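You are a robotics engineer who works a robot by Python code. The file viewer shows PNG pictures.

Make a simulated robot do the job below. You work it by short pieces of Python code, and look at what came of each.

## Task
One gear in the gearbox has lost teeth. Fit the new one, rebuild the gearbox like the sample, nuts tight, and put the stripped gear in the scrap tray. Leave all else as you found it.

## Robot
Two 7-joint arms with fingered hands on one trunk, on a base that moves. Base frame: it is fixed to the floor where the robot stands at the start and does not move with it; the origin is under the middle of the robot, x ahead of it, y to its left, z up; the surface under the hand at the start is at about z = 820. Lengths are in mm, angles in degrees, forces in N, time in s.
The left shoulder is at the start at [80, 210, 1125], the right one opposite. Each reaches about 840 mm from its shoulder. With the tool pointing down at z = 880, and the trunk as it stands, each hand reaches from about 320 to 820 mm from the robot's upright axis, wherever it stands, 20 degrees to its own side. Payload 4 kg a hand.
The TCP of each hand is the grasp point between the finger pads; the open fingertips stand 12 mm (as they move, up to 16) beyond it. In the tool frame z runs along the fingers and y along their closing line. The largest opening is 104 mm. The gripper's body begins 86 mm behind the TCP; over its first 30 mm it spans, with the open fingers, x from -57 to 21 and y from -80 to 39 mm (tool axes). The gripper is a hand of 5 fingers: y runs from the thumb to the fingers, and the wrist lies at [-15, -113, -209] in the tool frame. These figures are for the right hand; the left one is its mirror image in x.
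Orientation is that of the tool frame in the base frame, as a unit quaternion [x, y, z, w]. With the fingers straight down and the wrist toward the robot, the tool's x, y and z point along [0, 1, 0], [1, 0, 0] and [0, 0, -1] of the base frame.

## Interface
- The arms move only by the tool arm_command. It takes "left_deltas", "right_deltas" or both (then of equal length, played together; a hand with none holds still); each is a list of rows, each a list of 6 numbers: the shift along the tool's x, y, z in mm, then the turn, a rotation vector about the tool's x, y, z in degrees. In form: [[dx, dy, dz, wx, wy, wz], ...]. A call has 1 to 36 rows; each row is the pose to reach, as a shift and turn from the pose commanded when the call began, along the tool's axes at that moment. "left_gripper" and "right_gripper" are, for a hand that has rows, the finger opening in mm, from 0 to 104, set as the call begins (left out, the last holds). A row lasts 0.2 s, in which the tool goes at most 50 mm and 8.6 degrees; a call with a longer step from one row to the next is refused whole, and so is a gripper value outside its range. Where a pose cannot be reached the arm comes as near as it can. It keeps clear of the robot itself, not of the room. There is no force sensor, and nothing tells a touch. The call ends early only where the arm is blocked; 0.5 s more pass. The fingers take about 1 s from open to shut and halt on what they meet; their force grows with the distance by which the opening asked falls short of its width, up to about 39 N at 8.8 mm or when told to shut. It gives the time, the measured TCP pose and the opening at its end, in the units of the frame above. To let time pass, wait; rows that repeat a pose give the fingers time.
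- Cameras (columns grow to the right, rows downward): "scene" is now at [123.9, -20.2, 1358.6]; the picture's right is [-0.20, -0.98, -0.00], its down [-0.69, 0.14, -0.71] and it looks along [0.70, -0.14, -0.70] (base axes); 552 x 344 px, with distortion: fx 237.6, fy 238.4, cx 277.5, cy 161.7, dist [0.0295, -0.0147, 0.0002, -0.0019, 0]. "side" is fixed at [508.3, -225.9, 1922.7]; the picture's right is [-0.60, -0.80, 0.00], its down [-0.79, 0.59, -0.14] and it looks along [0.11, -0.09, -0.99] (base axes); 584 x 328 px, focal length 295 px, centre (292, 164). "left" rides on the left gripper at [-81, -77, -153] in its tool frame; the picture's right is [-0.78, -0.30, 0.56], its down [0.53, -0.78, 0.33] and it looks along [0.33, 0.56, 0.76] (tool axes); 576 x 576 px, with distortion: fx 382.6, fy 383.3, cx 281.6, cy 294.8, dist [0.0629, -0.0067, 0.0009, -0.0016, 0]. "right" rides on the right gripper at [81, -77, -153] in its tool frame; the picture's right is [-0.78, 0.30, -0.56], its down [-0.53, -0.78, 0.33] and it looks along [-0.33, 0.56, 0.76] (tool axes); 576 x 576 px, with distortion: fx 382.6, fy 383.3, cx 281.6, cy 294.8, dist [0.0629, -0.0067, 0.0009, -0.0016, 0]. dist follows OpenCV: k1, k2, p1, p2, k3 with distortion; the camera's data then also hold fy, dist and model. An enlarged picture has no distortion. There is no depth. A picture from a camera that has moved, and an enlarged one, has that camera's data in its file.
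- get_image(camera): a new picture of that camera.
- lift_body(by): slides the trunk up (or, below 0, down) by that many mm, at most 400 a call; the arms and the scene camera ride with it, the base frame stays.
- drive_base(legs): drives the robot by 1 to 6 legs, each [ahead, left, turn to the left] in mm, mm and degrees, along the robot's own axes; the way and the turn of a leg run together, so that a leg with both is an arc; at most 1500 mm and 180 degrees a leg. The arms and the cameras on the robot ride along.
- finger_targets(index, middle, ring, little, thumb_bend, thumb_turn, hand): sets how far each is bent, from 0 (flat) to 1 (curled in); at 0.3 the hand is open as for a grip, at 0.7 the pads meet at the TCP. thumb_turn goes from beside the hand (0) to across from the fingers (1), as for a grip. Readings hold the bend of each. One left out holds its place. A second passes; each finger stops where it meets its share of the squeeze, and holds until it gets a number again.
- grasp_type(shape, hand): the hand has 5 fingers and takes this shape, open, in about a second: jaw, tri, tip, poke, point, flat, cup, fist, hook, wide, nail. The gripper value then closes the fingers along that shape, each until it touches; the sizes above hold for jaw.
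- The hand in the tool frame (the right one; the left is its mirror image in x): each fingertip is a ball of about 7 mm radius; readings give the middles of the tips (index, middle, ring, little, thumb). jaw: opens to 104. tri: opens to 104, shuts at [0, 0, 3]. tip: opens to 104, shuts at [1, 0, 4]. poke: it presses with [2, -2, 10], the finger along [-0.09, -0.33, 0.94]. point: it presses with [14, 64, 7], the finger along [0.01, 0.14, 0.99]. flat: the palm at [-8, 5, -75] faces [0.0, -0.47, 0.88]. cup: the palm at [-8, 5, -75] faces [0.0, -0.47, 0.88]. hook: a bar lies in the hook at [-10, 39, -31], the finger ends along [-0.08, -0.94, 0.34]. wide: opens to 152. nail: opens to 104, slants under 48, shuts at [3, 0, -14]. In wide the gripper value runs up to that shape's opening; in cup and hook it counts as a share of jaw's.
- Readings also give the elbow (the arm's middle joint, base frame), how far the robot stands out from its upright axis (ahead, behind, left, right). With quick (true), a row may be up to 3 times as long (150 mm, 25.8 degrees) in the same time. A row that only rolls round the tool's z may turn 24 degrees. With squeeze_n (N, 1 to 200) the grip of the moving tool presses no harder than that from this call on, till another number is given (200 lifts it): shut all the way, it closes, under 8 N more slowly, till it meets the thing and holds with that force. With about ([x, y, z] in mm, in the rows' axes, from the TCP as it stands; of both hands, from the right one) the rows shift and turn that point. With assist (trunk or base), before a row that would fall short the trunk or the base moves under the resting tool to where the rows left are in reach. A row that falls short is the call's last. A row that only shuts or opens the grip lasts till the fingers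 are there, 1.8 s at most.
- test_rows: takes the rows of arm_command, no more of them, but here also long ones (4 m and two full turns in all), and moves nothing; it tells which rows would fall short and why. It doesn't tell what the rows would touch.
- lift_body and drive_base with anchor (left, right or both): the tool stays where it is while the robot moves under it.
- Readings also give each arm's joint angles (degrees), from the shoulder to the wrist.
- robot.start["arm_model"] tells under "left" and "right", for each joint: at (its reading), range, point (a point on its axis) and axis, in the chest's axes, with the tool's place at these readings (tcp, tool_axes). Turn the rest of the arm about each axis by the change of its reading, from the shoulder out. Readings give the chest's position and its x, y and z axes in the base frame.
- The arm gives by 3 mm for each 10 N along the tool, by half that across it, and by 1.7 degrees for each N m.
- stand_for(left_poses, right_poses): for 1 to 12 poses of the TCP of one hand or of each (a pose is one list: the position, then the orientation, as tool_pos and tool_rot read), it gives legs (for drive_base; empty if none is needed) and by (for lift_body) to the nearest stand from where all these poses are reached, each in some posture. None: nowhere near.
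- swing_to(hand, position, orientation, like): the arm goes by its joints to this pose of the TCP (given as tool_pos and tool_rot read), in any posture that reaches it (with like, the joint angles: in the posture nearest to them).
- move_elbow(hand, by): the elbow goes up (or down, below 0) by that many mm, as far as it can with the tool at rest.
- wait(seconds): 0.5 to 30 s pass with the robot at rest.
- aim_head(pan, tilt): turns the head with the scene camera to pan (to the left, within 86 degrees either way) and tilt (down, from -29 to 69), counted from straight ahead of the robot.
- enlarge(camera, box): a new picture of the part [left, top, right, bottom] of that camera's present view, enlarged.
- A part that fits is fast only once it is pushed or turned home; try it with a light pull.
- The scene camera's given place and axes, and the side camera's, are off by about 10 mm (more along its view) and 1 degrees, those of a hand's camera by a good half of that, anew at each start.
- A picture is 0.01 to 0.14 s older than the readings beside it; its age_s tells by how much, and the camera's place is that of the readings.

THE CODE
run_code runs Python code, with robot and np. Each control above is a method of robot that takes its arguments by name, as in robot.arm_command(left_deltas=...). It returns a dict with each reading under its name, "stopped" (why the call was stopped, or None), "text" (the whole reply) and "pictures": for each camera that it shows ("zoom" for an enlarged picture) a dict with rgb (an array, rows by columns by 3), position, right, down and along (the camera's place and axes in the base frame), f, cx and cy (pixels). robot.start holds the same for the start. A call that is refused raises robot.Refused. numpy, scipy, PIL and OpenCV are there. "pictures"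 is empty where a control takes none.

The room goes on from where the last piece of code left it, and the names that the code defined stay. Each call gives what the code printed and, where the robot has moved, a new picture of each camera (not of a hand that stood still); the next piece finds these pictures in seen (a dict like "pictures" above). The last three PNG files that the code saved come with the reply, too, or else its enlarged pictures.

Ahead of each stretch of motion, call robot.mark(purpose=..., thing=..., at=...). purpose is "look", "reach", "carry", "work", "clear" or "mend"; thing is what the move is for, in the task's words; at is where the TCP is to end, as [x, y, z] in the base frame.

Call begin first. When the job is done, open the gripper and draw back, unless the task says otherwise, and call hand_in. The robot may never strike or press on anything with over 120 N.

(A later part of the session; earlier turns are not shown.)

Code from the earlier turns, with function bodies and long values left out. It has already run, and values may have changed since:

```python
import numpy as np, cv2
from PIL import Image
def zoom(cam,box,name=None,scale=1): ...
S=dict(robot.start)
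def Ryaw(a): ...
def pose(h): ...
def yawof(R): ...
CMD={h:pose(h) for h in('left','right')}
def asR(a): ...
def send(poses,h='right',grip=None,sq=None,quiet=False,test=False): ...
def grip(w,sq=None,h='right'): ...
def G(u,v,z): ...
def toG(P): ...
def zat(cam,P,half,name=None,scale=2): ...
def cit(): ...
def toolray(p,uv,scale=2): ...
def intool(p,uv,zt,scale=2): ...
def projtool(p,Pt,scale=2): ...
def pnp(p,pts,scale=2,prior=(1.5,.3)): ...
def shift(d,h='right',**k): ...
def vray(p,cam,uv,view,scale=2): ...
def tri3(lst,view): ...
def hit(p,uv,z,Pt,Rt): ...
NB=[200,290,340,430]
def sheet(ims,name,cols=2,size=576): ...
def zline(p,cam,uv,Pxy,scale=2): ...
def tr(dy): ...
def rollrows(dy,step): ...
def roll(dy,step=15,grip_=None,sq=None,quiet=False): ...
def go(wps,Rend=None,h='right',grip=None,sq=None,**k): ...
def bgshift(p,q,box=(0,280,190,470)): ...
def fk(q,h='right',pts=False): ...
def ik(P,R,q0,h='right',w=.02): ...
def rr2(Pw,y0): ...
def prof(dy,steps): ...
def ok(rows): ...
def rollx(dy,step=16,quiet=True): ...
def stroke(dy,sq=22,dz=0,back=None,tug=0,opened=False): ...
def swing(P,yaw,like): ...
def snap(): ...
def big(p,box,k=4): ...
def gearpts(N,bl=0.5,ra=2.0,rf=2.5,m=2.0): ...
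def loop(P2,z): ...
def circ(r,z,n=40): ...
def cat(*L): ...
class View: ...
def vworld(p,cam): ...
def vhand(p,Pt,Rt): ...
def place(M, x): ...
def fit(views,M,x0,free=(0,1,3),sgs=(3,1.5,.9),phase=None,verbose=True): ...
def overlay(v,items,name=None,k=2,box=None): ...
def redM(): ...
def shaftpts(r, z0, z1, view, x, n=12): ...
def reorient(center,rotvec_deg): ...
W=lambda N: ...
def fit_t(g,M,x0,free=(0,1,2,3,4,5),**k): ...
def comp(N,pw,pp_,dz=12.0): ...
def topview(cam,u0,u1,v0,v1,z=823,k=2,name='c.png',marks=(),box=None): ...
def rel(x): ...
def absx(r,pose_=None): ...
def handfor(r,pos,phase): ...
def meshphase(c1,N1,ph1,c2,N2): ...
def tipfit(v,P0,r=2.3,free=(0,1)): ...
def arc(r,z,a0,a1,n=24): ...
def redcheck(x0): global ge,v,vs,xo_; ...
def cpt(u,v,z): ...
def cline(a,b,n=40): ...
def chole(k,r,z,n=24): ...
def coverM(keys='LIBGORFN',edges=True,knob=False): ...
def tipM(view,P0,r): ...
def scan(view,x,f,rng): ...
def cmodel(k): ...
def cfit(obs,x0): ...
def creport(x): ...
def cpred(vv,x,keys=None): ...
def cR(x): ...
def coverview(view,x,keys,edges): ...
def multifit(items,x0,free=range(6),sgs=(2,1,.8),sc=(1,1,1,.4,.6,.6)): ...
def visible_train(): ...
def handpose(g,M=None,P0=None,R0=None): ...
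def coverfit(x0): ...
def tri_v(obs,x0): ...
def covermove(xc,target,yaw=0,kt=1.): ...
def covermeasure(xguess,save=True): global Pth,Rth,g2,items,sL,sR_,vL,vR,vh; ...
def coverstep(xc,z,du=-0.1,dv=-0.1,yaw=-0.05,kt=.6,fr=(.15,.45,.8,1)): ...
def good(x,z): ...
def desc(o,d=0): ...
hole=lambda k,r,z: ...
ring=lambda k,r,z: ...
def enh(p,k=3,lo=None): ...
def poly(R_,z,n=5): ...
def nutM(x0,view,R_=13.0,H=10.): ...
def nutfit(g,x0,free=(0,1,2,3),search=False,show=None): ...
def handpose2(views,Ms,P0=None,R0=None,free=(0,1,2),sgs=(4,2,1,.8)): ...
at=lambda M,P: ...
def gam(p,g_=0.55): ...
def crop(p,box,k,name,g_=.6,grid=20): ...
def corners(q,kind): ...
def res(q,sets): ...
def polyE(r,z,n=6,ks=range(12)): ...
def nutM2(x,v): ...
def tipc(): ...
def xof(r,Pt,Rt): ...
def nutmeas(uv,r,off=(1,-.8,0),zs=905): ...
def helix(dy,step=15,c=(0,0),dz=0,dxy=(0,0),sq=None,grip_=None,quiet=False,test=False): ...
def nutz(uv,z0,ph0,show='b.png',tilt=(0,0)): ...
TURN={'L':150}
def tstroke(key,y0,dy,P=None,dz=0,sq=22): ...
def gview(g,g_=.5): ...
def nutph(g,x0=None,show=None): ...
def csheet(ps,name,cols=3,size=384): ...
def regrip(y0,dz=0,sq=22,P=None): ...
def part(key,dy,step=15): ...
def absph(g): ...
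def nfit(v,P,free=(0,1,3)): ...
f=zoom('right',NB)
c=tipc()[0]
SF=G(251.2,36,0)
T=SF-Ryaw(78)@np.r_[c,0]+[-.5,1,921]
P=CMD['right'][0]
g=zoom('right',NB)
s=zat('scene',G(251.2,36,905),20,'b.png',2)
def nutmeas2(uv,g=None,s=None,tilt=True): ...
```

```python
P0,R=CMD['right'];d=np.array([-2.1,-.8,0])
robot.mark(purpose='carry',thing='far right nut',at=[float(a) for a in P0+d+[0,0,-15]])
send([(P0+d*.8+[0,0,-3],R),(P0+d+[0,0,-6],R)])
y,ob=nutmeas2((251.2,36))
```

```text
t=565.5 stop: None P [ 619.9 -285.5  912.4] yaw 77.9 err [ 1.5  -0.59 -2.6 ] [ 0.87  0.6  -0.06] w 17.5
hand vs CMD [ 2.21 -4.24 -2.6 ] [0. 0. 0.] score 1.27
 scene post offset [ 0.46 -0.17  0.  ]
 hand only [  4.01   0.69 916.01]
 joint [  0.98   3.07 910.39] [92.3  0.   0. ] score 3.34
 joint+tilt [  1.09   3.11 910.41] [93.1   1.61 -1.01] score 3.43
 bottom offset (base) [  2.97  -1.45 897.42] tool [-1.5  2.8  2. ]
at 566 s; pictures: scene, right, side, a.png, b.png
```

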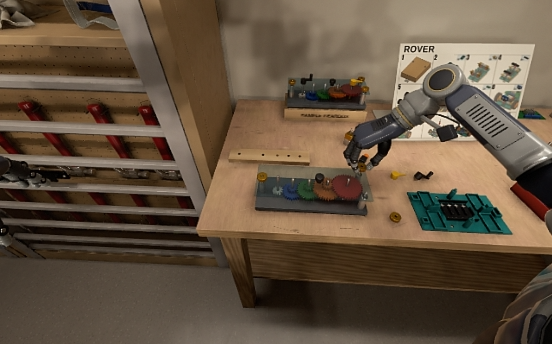

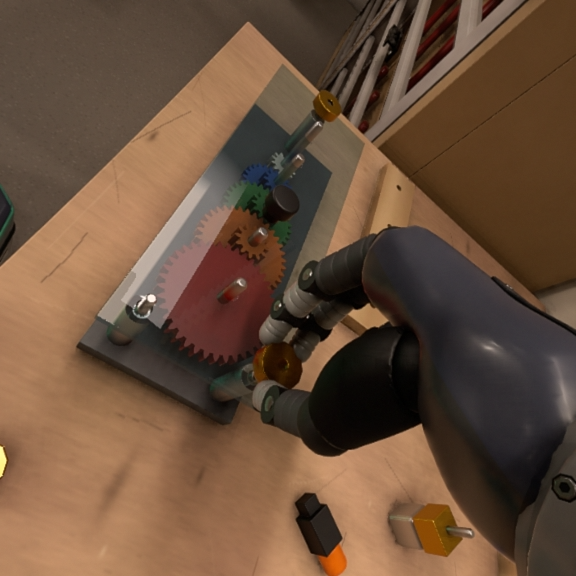

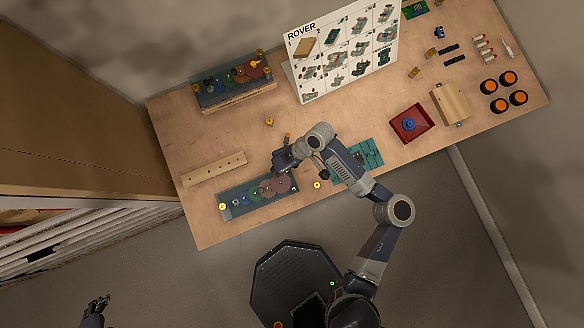

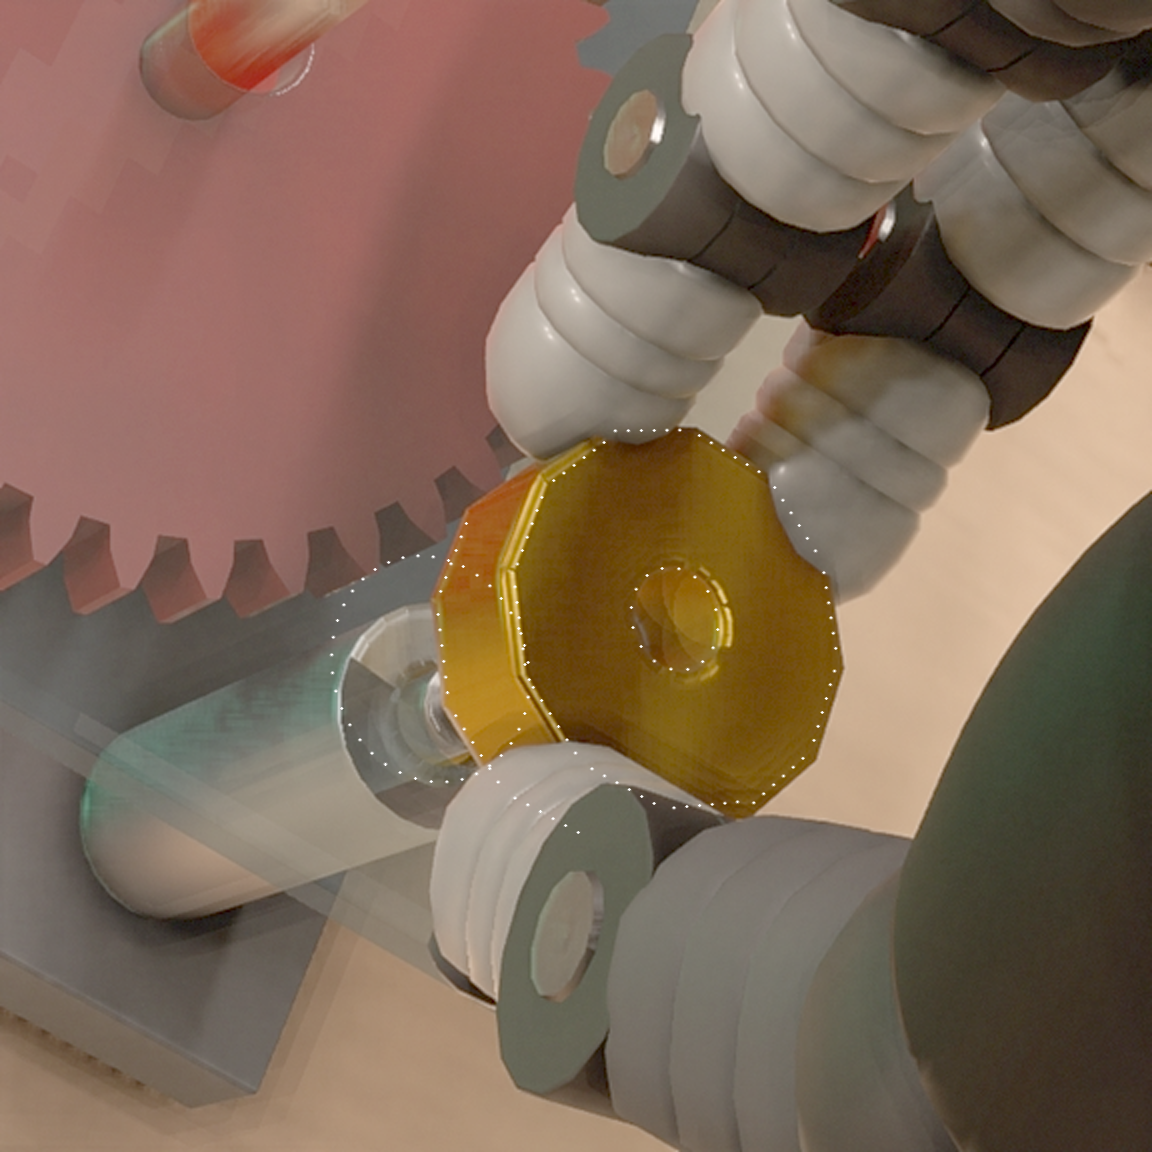

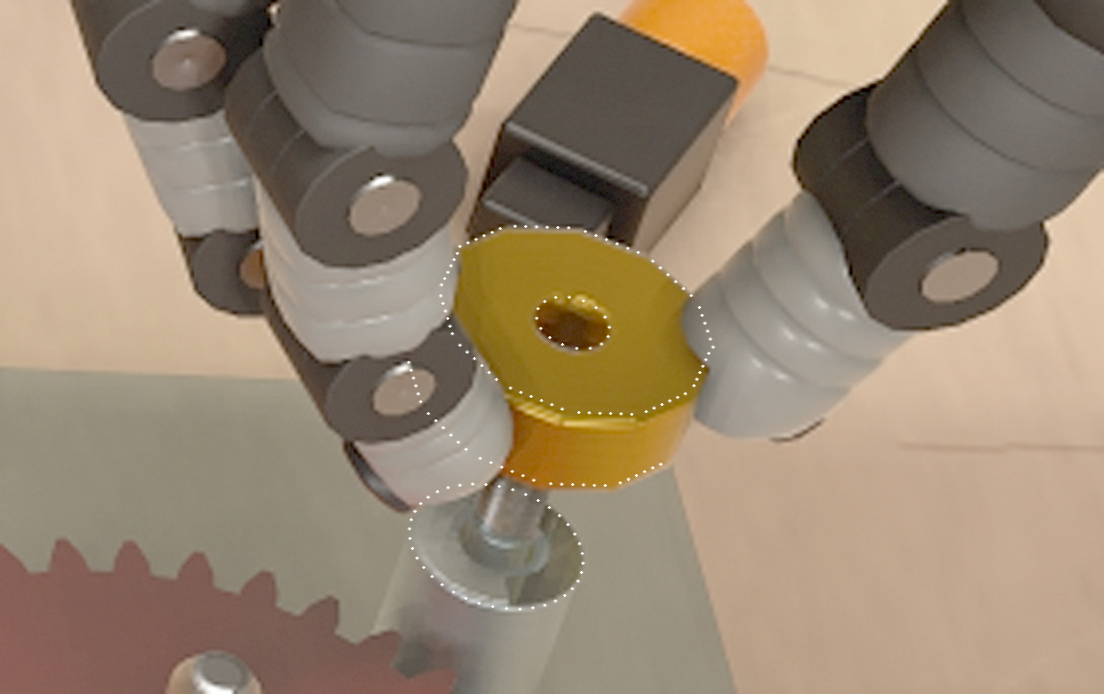

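```python
def nutmeas2(uv,off,g=None,s=None,tilt=True,tl=None):
    g=g or zoom('right',NB);s=s or zat('scene',G(*uv,905),20)
    Pr,Rr=pose('right');P0=CMD['right'][0]+off;PL=at(circ(8,0,60),G(*uv,882.7))
    a=vhand(g,P0,Rr).proj(PL[0]);m=a[:,0]<208;PLv=(PL[0][m],PL[1][m])
    Ph,Rh,(v0,)=handpose2([gview(g)],[PLv],P0=P0,R0=Rr,free=(0,1),sgs=(3,1.5,.9))
    vg=vhand(gview(g),Ph,Rh);vs=vworld(gview(s),'scene')
    t,ph,_=nutph(g,x0=[1,0,2]);x=np.r_[Ph+Rh@np.array(tl if tl is not None else t),ph+15+yawof(Rh),0,0]
    Mg,Ms=nutM2(x,vg),nutM2(x,vs);print(' hand only',np.round(toG(x[:3])-[*uv,0],2))
    y,sc_=multifit([(vg,Mg,1),(vs,Ms,1)],x,free=(0,1,2,3),sgs=(4,2,1.2),sc=(1,1,1,1.5,2,2));print(' joint',np.round(toG(y[:3])-[*uv,0],2),y[3:],'score %.2f'%sc_)
    if tilt:
        y,sc_=multifit([(vg,Mg,1),(vs,Ms,1)],y,sgs=(1.5,1.),sc=(1,1,1,1.5,2,2));print(' joint+tilt',np.round(toG(y[:3])-[*uv,0],2),y[3:],'score %.2f'%sc_)
    bot=place((np.array([[0,0,-13.]]),)*2,y)[0][0];print(' bottom offset (base)',np.round(bot-G(*uv,0),2),'tool',np.round((y[:3]-Ph)@Rh,1))
    a=overlay(vg,[place(Mg,y)[0],PLv[0]],box=(200,380,900,900));b=overlay(vs,[place(Ms,y)[0],PL[0]],box=(300,100,1000,620))
    Image.fromarray(np.hstack([a,b])).save('a.png')
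    return y,bot-G(*uv,0)
y,ob=nutmeas2((251.2,36),(1.56,-1.1,-3.1),tl=(.2,.9,-1.8))
```

```text
hand vs CMD [ 1.16 -0.99 -3.1 ] [0. 0. 0.] score 2.31
 hand only [  0.16  -0.29 913.71]
 joint [ -0.15   0.06 912.9 ] [91.74  0.    0.  ] score 3.61
 joint+tilt [ -0.24   0.05 913.06] [92.39  0.55 -1.67] score 3.71
 bottom offset (base) [  0.48   0.35 900.06] tool [-0.2  1.3 -1.1]
at 566 s; pictures: a.png
```

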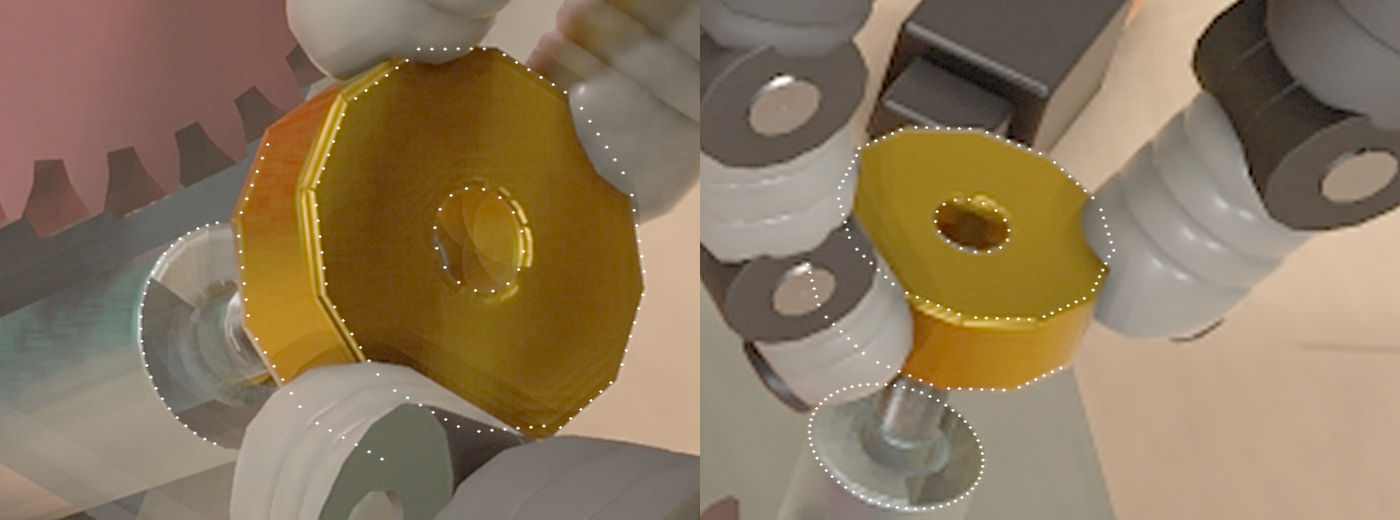

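```python
P0,R=CMD['right'];d=np.array([-.2,-.1,0])
send([(P0+d+[0,0,-3],R),(P0+d+[0,0,-6],R),(P0+d+[0,0,-8.5],R)])
y=nutz((251.2,36),905,92);g=zoom('right',NB);print(nutph(g,x0=[1,0,2],show='a.png'),tipc(),CMD['right'][0])
for dy in(-180,-210,-225):
    b=robot.test_rows(right_deltas=rollrows(dy,15))['text'];a=helix(dy,15,c=(0,.9),dz=-1,test=True);print(dy,b[:120] if 'fall short' in b else 'ok',a[:120] if 'fall short' in a else 'ok')
```

```text
t=566.4 stop: None P [ 619.1 -286.2  904.2] yaw 77.9 err [ 0.9  -1.19 -2.3 ] [ 0.76  0.61 -0.06] w 17.5
 scene: nut top z 905.00 phase 5.8 score 1.67
([1.4, -0.3, -3.9], -2.2, 2.0) (array([ 0.32, -0.06]), np.float64(17.256018445208102)) [ 618.2  -285.01  906.5 ]
-180 ok ok
-210 ok right hand would fall short: row 13, 14, 15 (row 13: joint 6, 7 at its end (1 is at the shoulder); short by 3.0 mm and 6
-225 ok right hand would fall short: row 13, 14, 15, 16 (row 13: joint 6, 7 at its end (1 is at the shoulder); short by 3.0 mm a
at 566 s; pictures: scene, right, side, b.png, a.png
```

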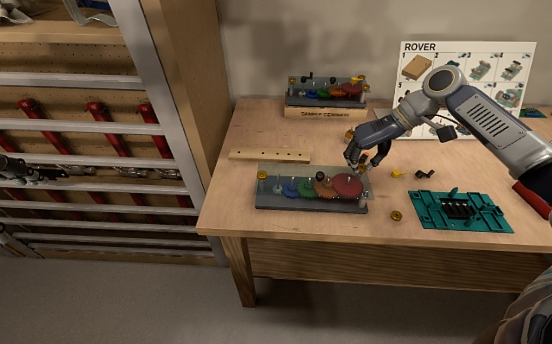

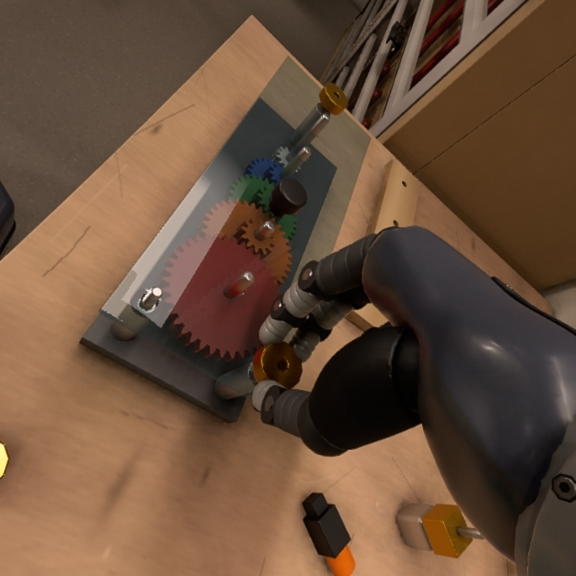

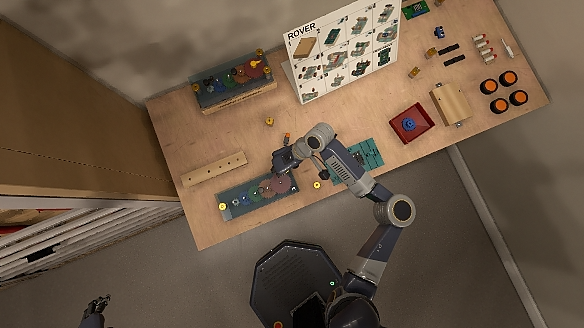

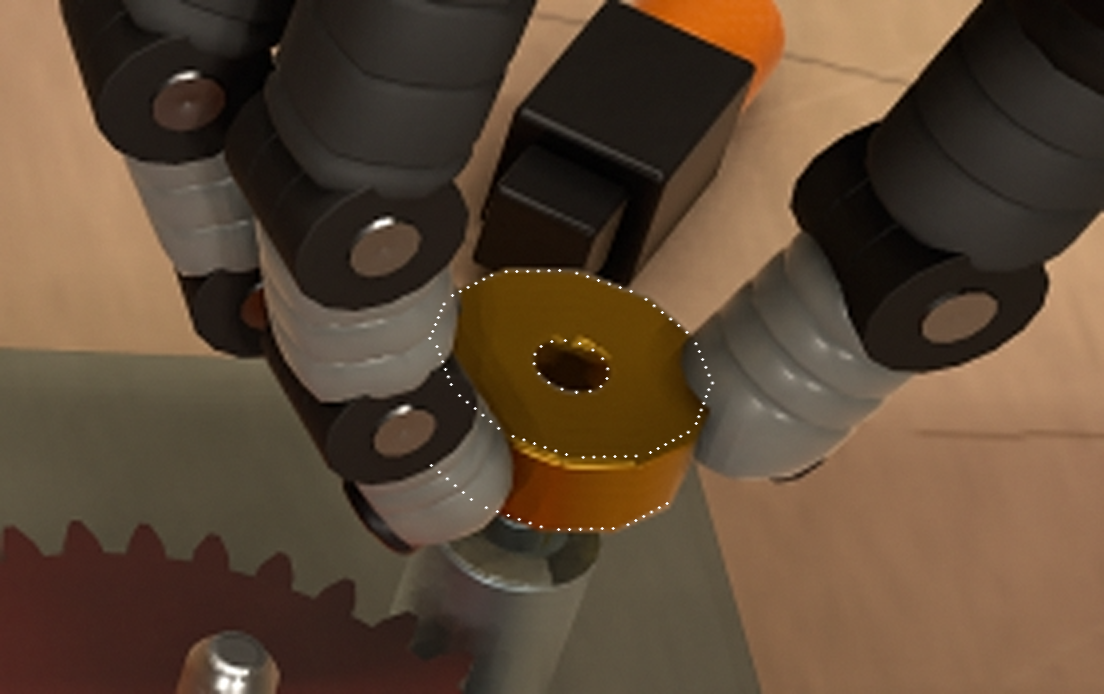

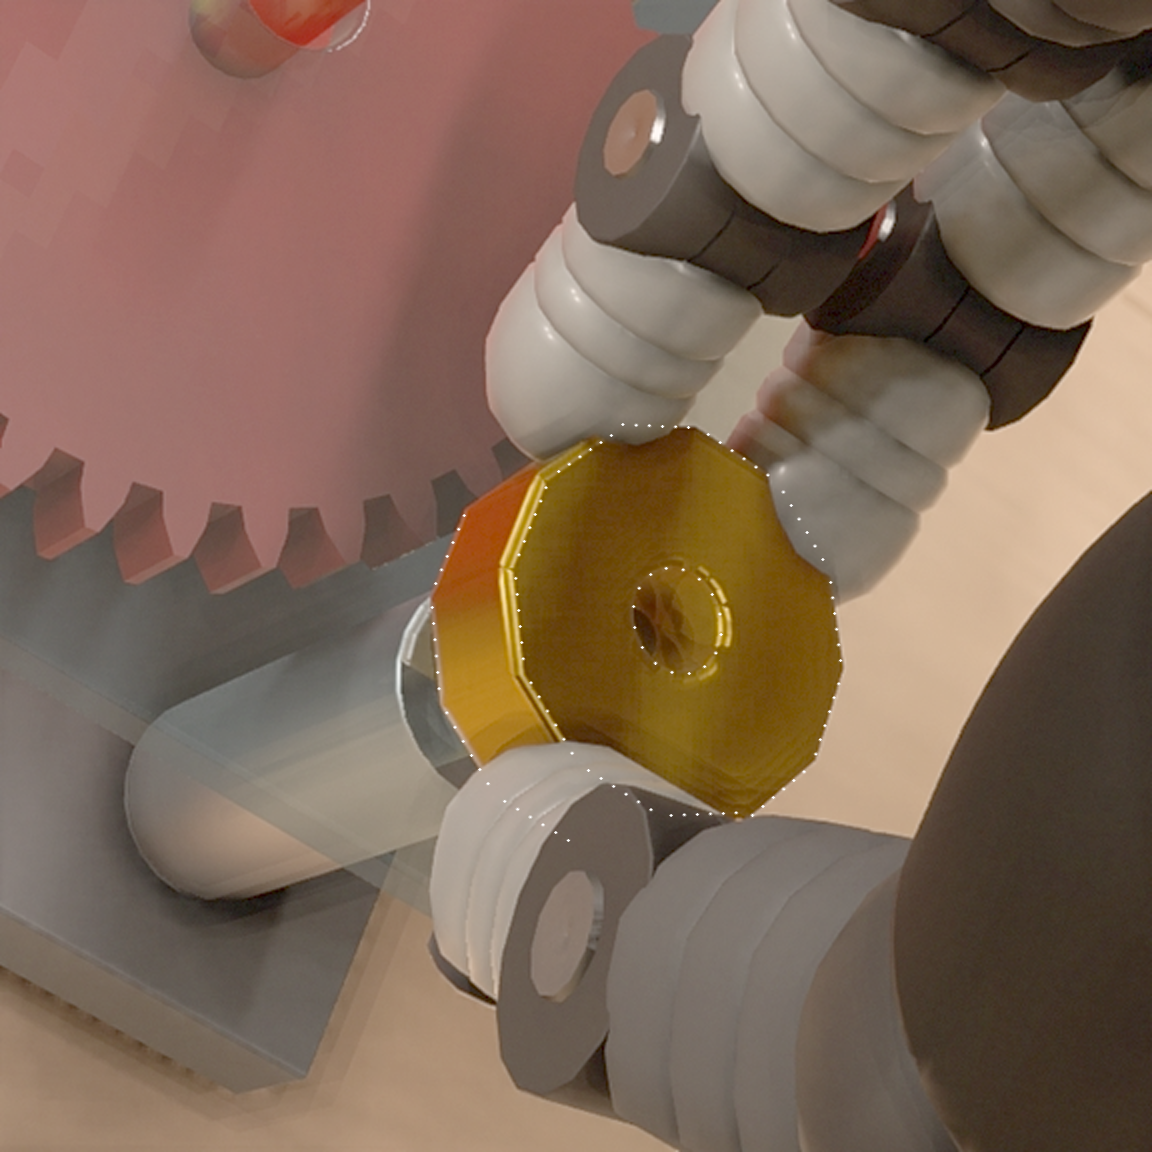

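```python
robot.mark(purpose='work',thing='far right nut',at=[float(a) for a in CMD['right'][0]+[0,0,-5]])
helix(-180,15,c=(0,.7),dz=-2.2);YAW=[-102];TURN['F']=180
print(CMD['right'][0],tipc(),S['right_joint angles'],S['right_elbow'])
g=zoom('right',NB);print(nutph(g,x0=[1,0,2],show='a.png'));y=nutz((251.2,36),904.5,92)
```

```text
t=569.4 stop: None P [ 621.  -286.5  902.4] yaw -101.9 err [ 2.51 -2.86 -1.9 ] [0.49 0.29 0.07] w 17.1
[ 618.49 -283.64  904.3 ] (array([0.67, 0.54]), np.float64(16.95442719519901)) [37.7, 102.3, -104.5, 80.4, 82.3, -107.0, 140.2] [415.1, -375.4, 1182.4]
([0.2, 2.2, -1.0], -1.6, 1.86)
 scene: nut top z 904.38 phase 2.1 score 1.91
at 569 s; pictures: scene, right, side, a.png, b.png
```

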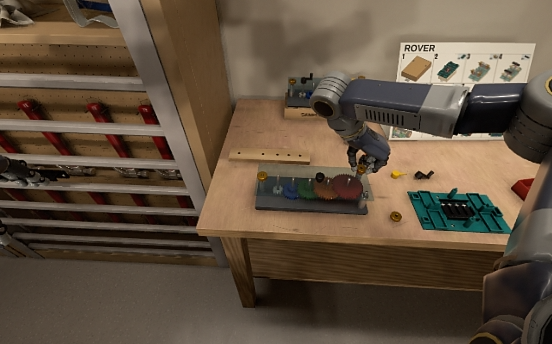

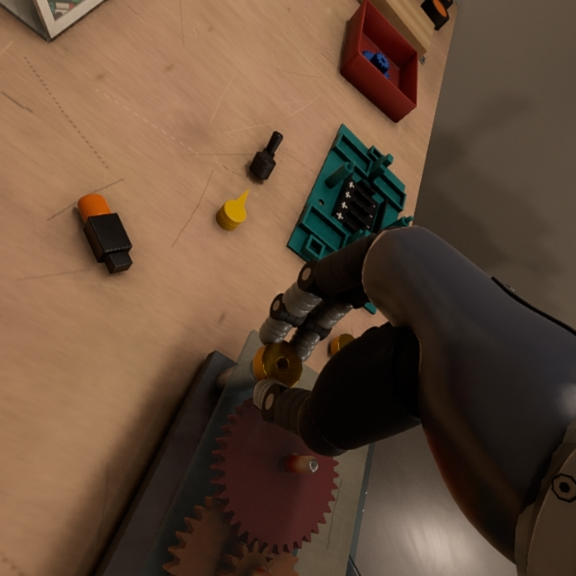

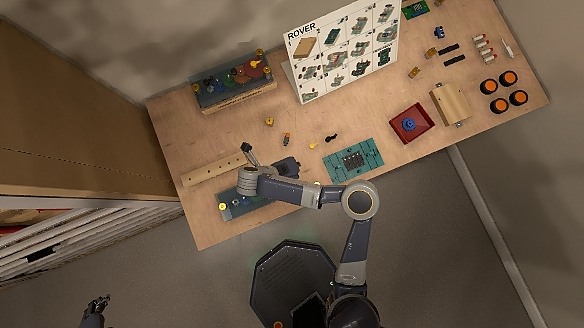

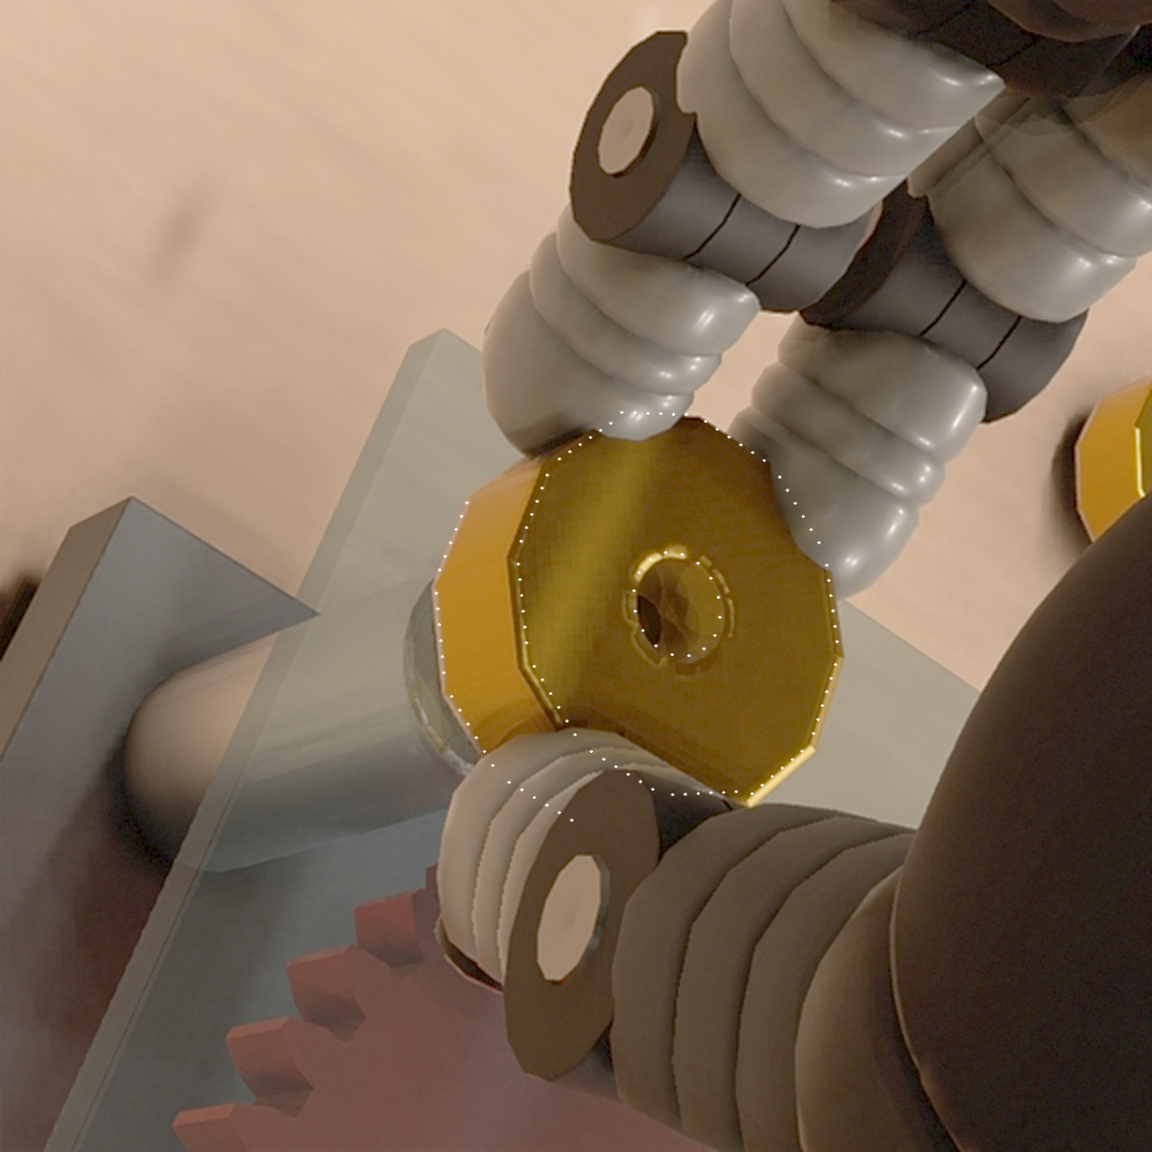

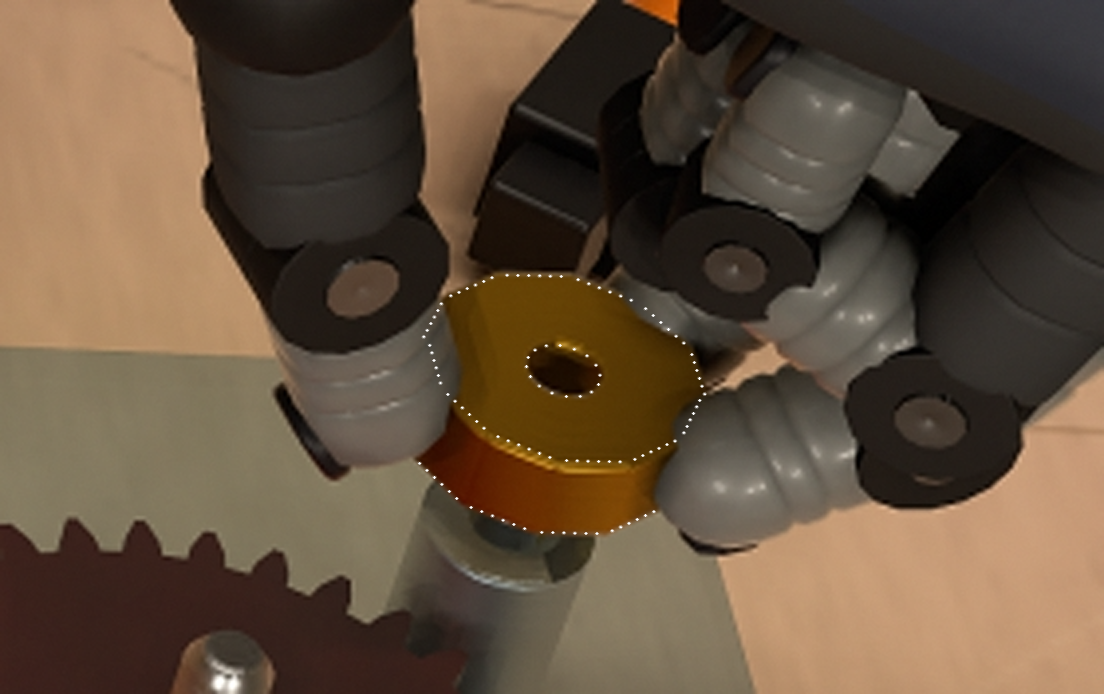

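```python
print(G(251.2,36,0));allp=[]
o=tstroke('F',138,-270,P=[618.4,-283.9,904.6]);allp+=o
for k in range(3):
    o=tstroke('F',138,-270,dz=-.75);allp+=o
csheet(allp,'b.png');y=nutz((251.2,36),901.5,92,show=None)
```

```text
[ 619.9  -284.92    0.  ]
t=580.8 stop: None P [ 619.6 -286.8  901.3] yaw -131.9 err [ 1.2 -2.9 -3.3] [0.35 0.6  0.06] w 16.4
  total 450 open ([1.5, -1.1, -3.4], -1.8, 2.45) grip ([1.2, -0.6, -3.0], -1.3, 2.11) end ([2.0, -0.1, -3.5], 2.7, 1.99) tips [ 0.5 -1.1] [434.5, -340.8, 1199.7]
t=593.1 stop: None P [ 620.7 -285.1  900.7] yaw -132.3 err [ 2.3  -1.2  -3.15] [ 0.49  0.3  -0.31] w 14.4
  total 720 open ([1.4, -0.3, -4.3], 3.2, 2.37) grip ([1.0, 0.4, -4.9], 2.6, 2.13) end ([0.4, 2.8, -1.0], 5.0, 1.88) tips [0.4 0.3] [438.1, -339.0, 1201.0]
t=605.0 stop: None P [ 621.4 -285.5  900.2] yaw -132.1 err [ 3.  -1.6 -2.9] [ 0.44  0.2  -0.09] w 13.6
  total 990 open ([1.4, -0.3, -4.8], 5.4, 2.4) grip ([0.9, 0.1, -4.7], 5.5, 2.11) end ([0.2, 2.5, -0.9], 2.3, 1.82) tips [-0.1  0.2] [438.4, -338.3, 1207.4]
t=616.5 stop: None P [ 617.9 -284.8  899.3] yaw -132.5 err [-0.5  -0.9  -3.05] [ 0.57  0.52 -0.45] w 5.4
  total 1260 open ([1.4, -1.1, -4.3], 1.7, 2.4) grip ([1.4, -1.7, -4.2], 1.1, 2.22) end ([3.4, 0.7, -0.6], 13.0, 1.52) tips [ 3.3 -1.1] [438.8, -338.4, 1200.1]
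 scene: nut top z 901.22 phase 11.8 score 1.06
at 617 s; pictures: scene, right, side, b.png
```

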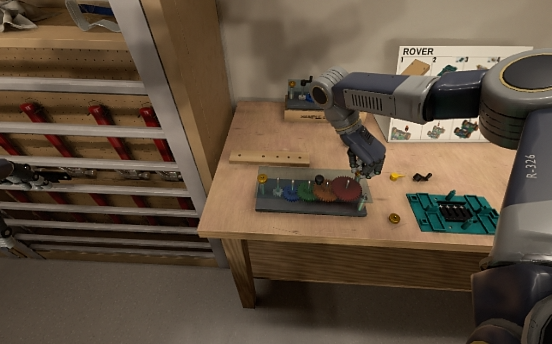

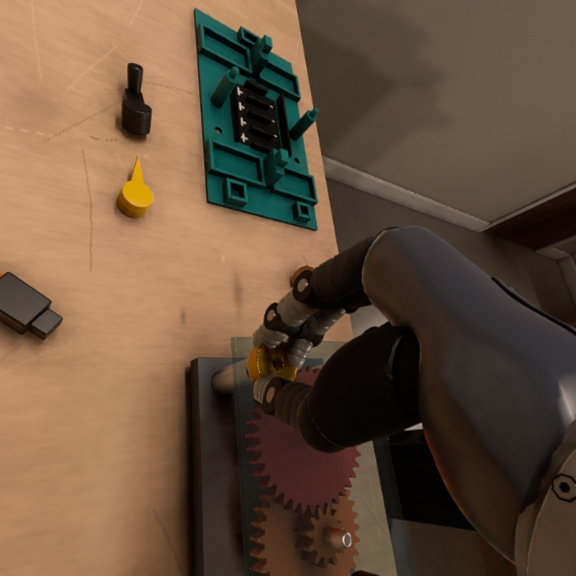

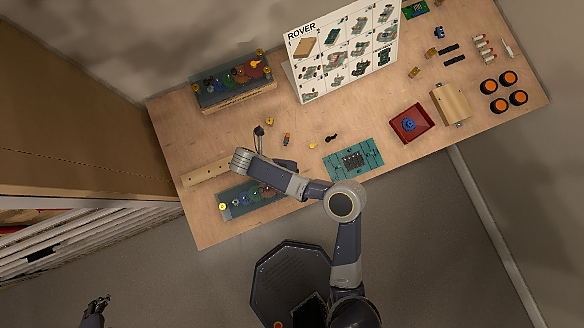

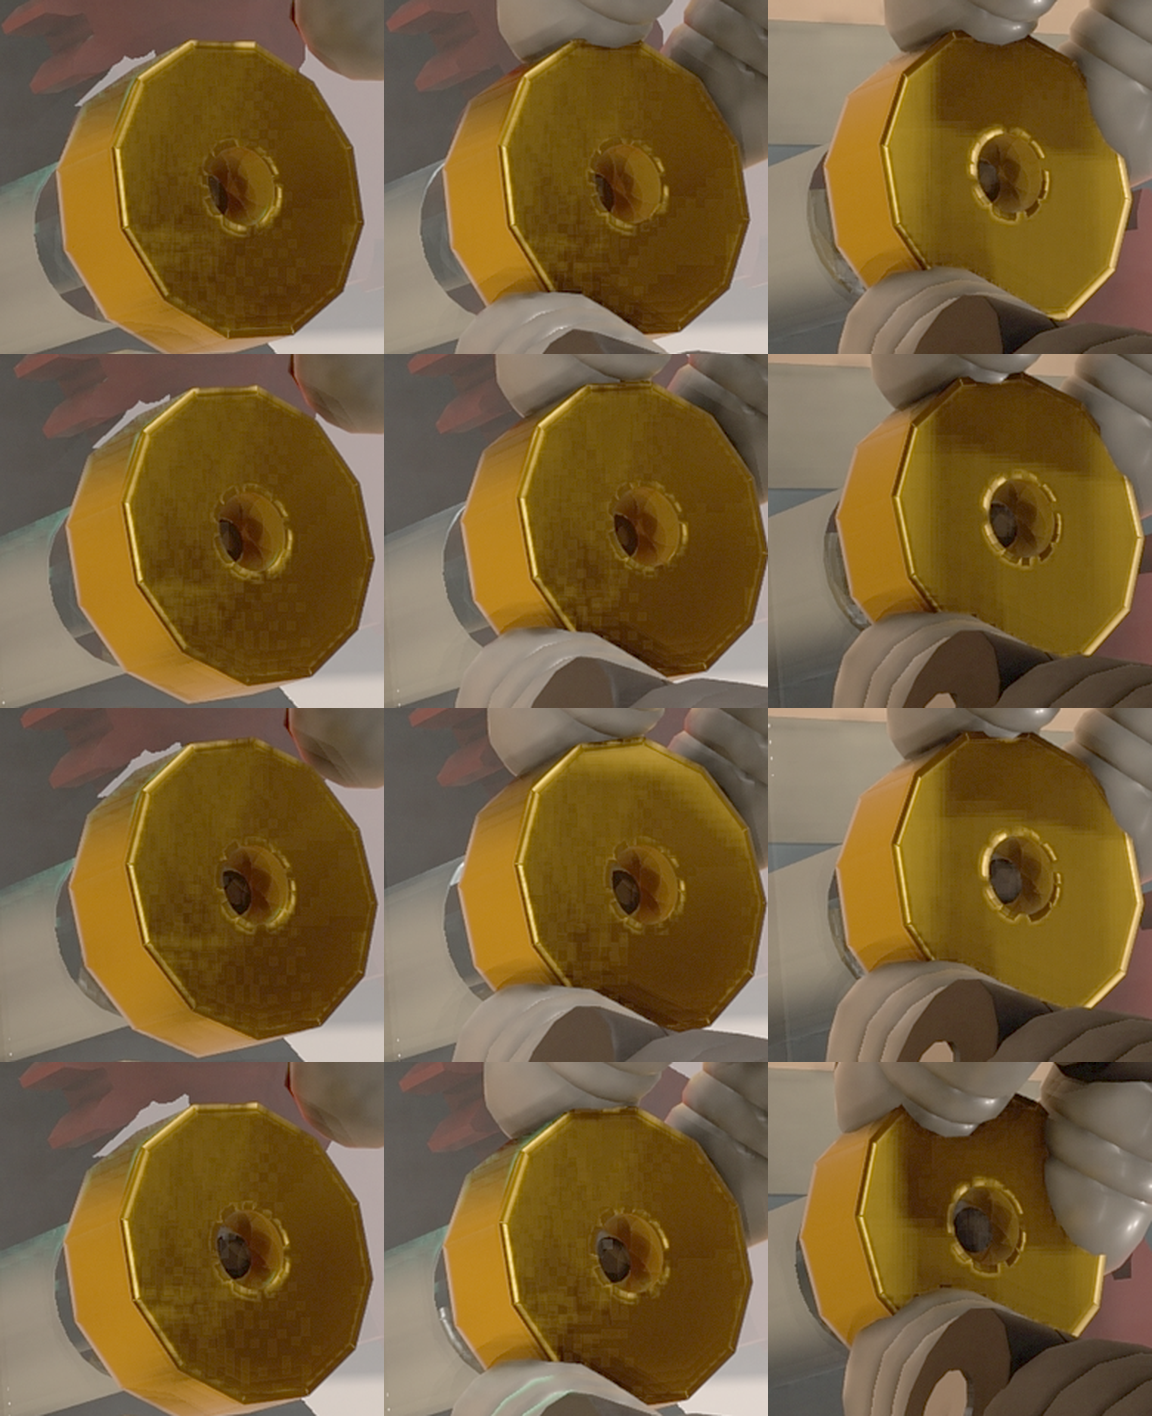

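```python
print(S['right_fingertips'],S['right_bend'],CMD['right'][0])
g=zoom('right',NB,'a.png',2);s=zat('scene',G(251.2,36,900),20,'b.png',2)
```

```text
[[11.6, 8.9, 5.3], [-5.8, 8.2, 3.8], [-25.4, -3.8, -65.6], [-36.3, -6.4, -70.1], [1.1, -13.9, 2.0]] [0.66, 0.69, 1.0, 1.0, 0.64, 1.0] [ 618.4  -283.9   902.35]
at 617 s; pictures: a.png, b.png
```

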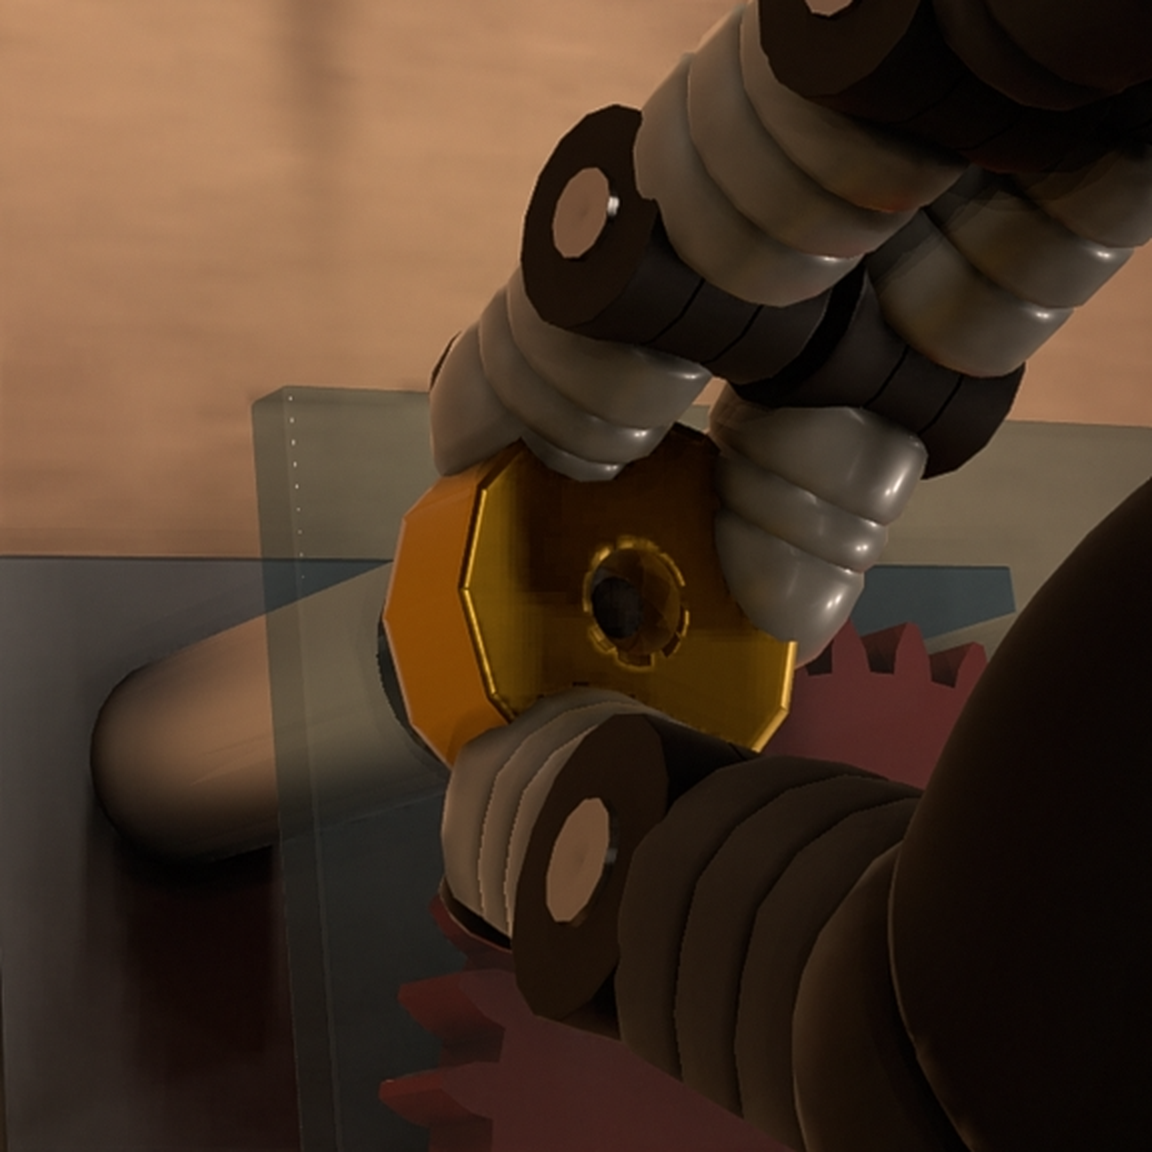

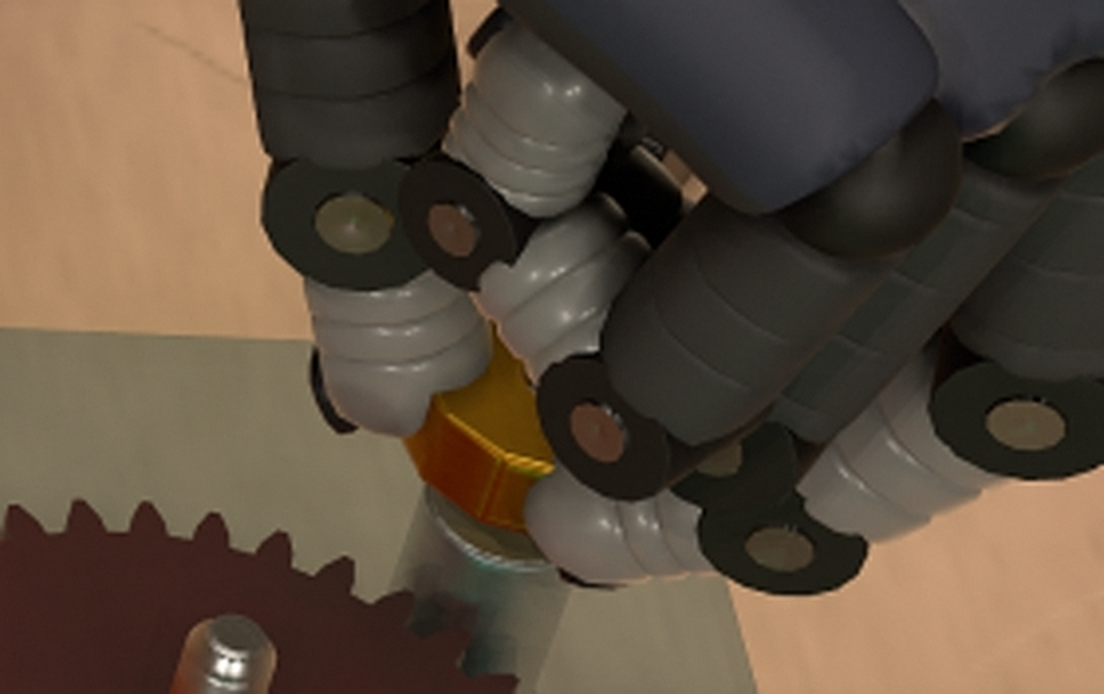

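```python
Pc,R=CMD['right']
send([(Pc+[0,0,.8],R),(Pc+[0,0,1.5],R)],grip=33,quiet=False);e=zoom('right',NB);print(absph(e),[S['right_fingertips'][i] for i in(0,1,4)])
a0=absph(e)[0];y0=60+a0
rollx(y0-YAW[0],20);YAW[0]=y0
e2=zoom('right',NB);print(absph(e2));csheet([e,e2],'a.png',2,500)
yF=nutz((251.2,36),901.5,92,show='b.png');yL=nutz((0,0),901,92,show='c.png')
```

```text
t=618.2 stop: None P [ 619.1 -284.9  900.3] yaw -132.1 err [ 0.7  -1.   -3.55] [ 0.93  0.5  -0.09] w 33.3
(np.float64(26.1), ([2.3, 1.6, -1.6], 8.2, 2.25)) [[9.0, 24.6, 3.6], [-8.9, 24.1, 4.2], [-0.1, -23.4, 2.3]]
(np.float64(27.5), ([0.7, -1.8, -3.8], 1.4, 2.37))
 scene: nut top z 901.37 phase 13.3 score 2.05
 scene: nut top z 901.06 phase 0.6 score 2.36
at 621 s; pictures: scene, right, side, a.png, b.png, c.png
```

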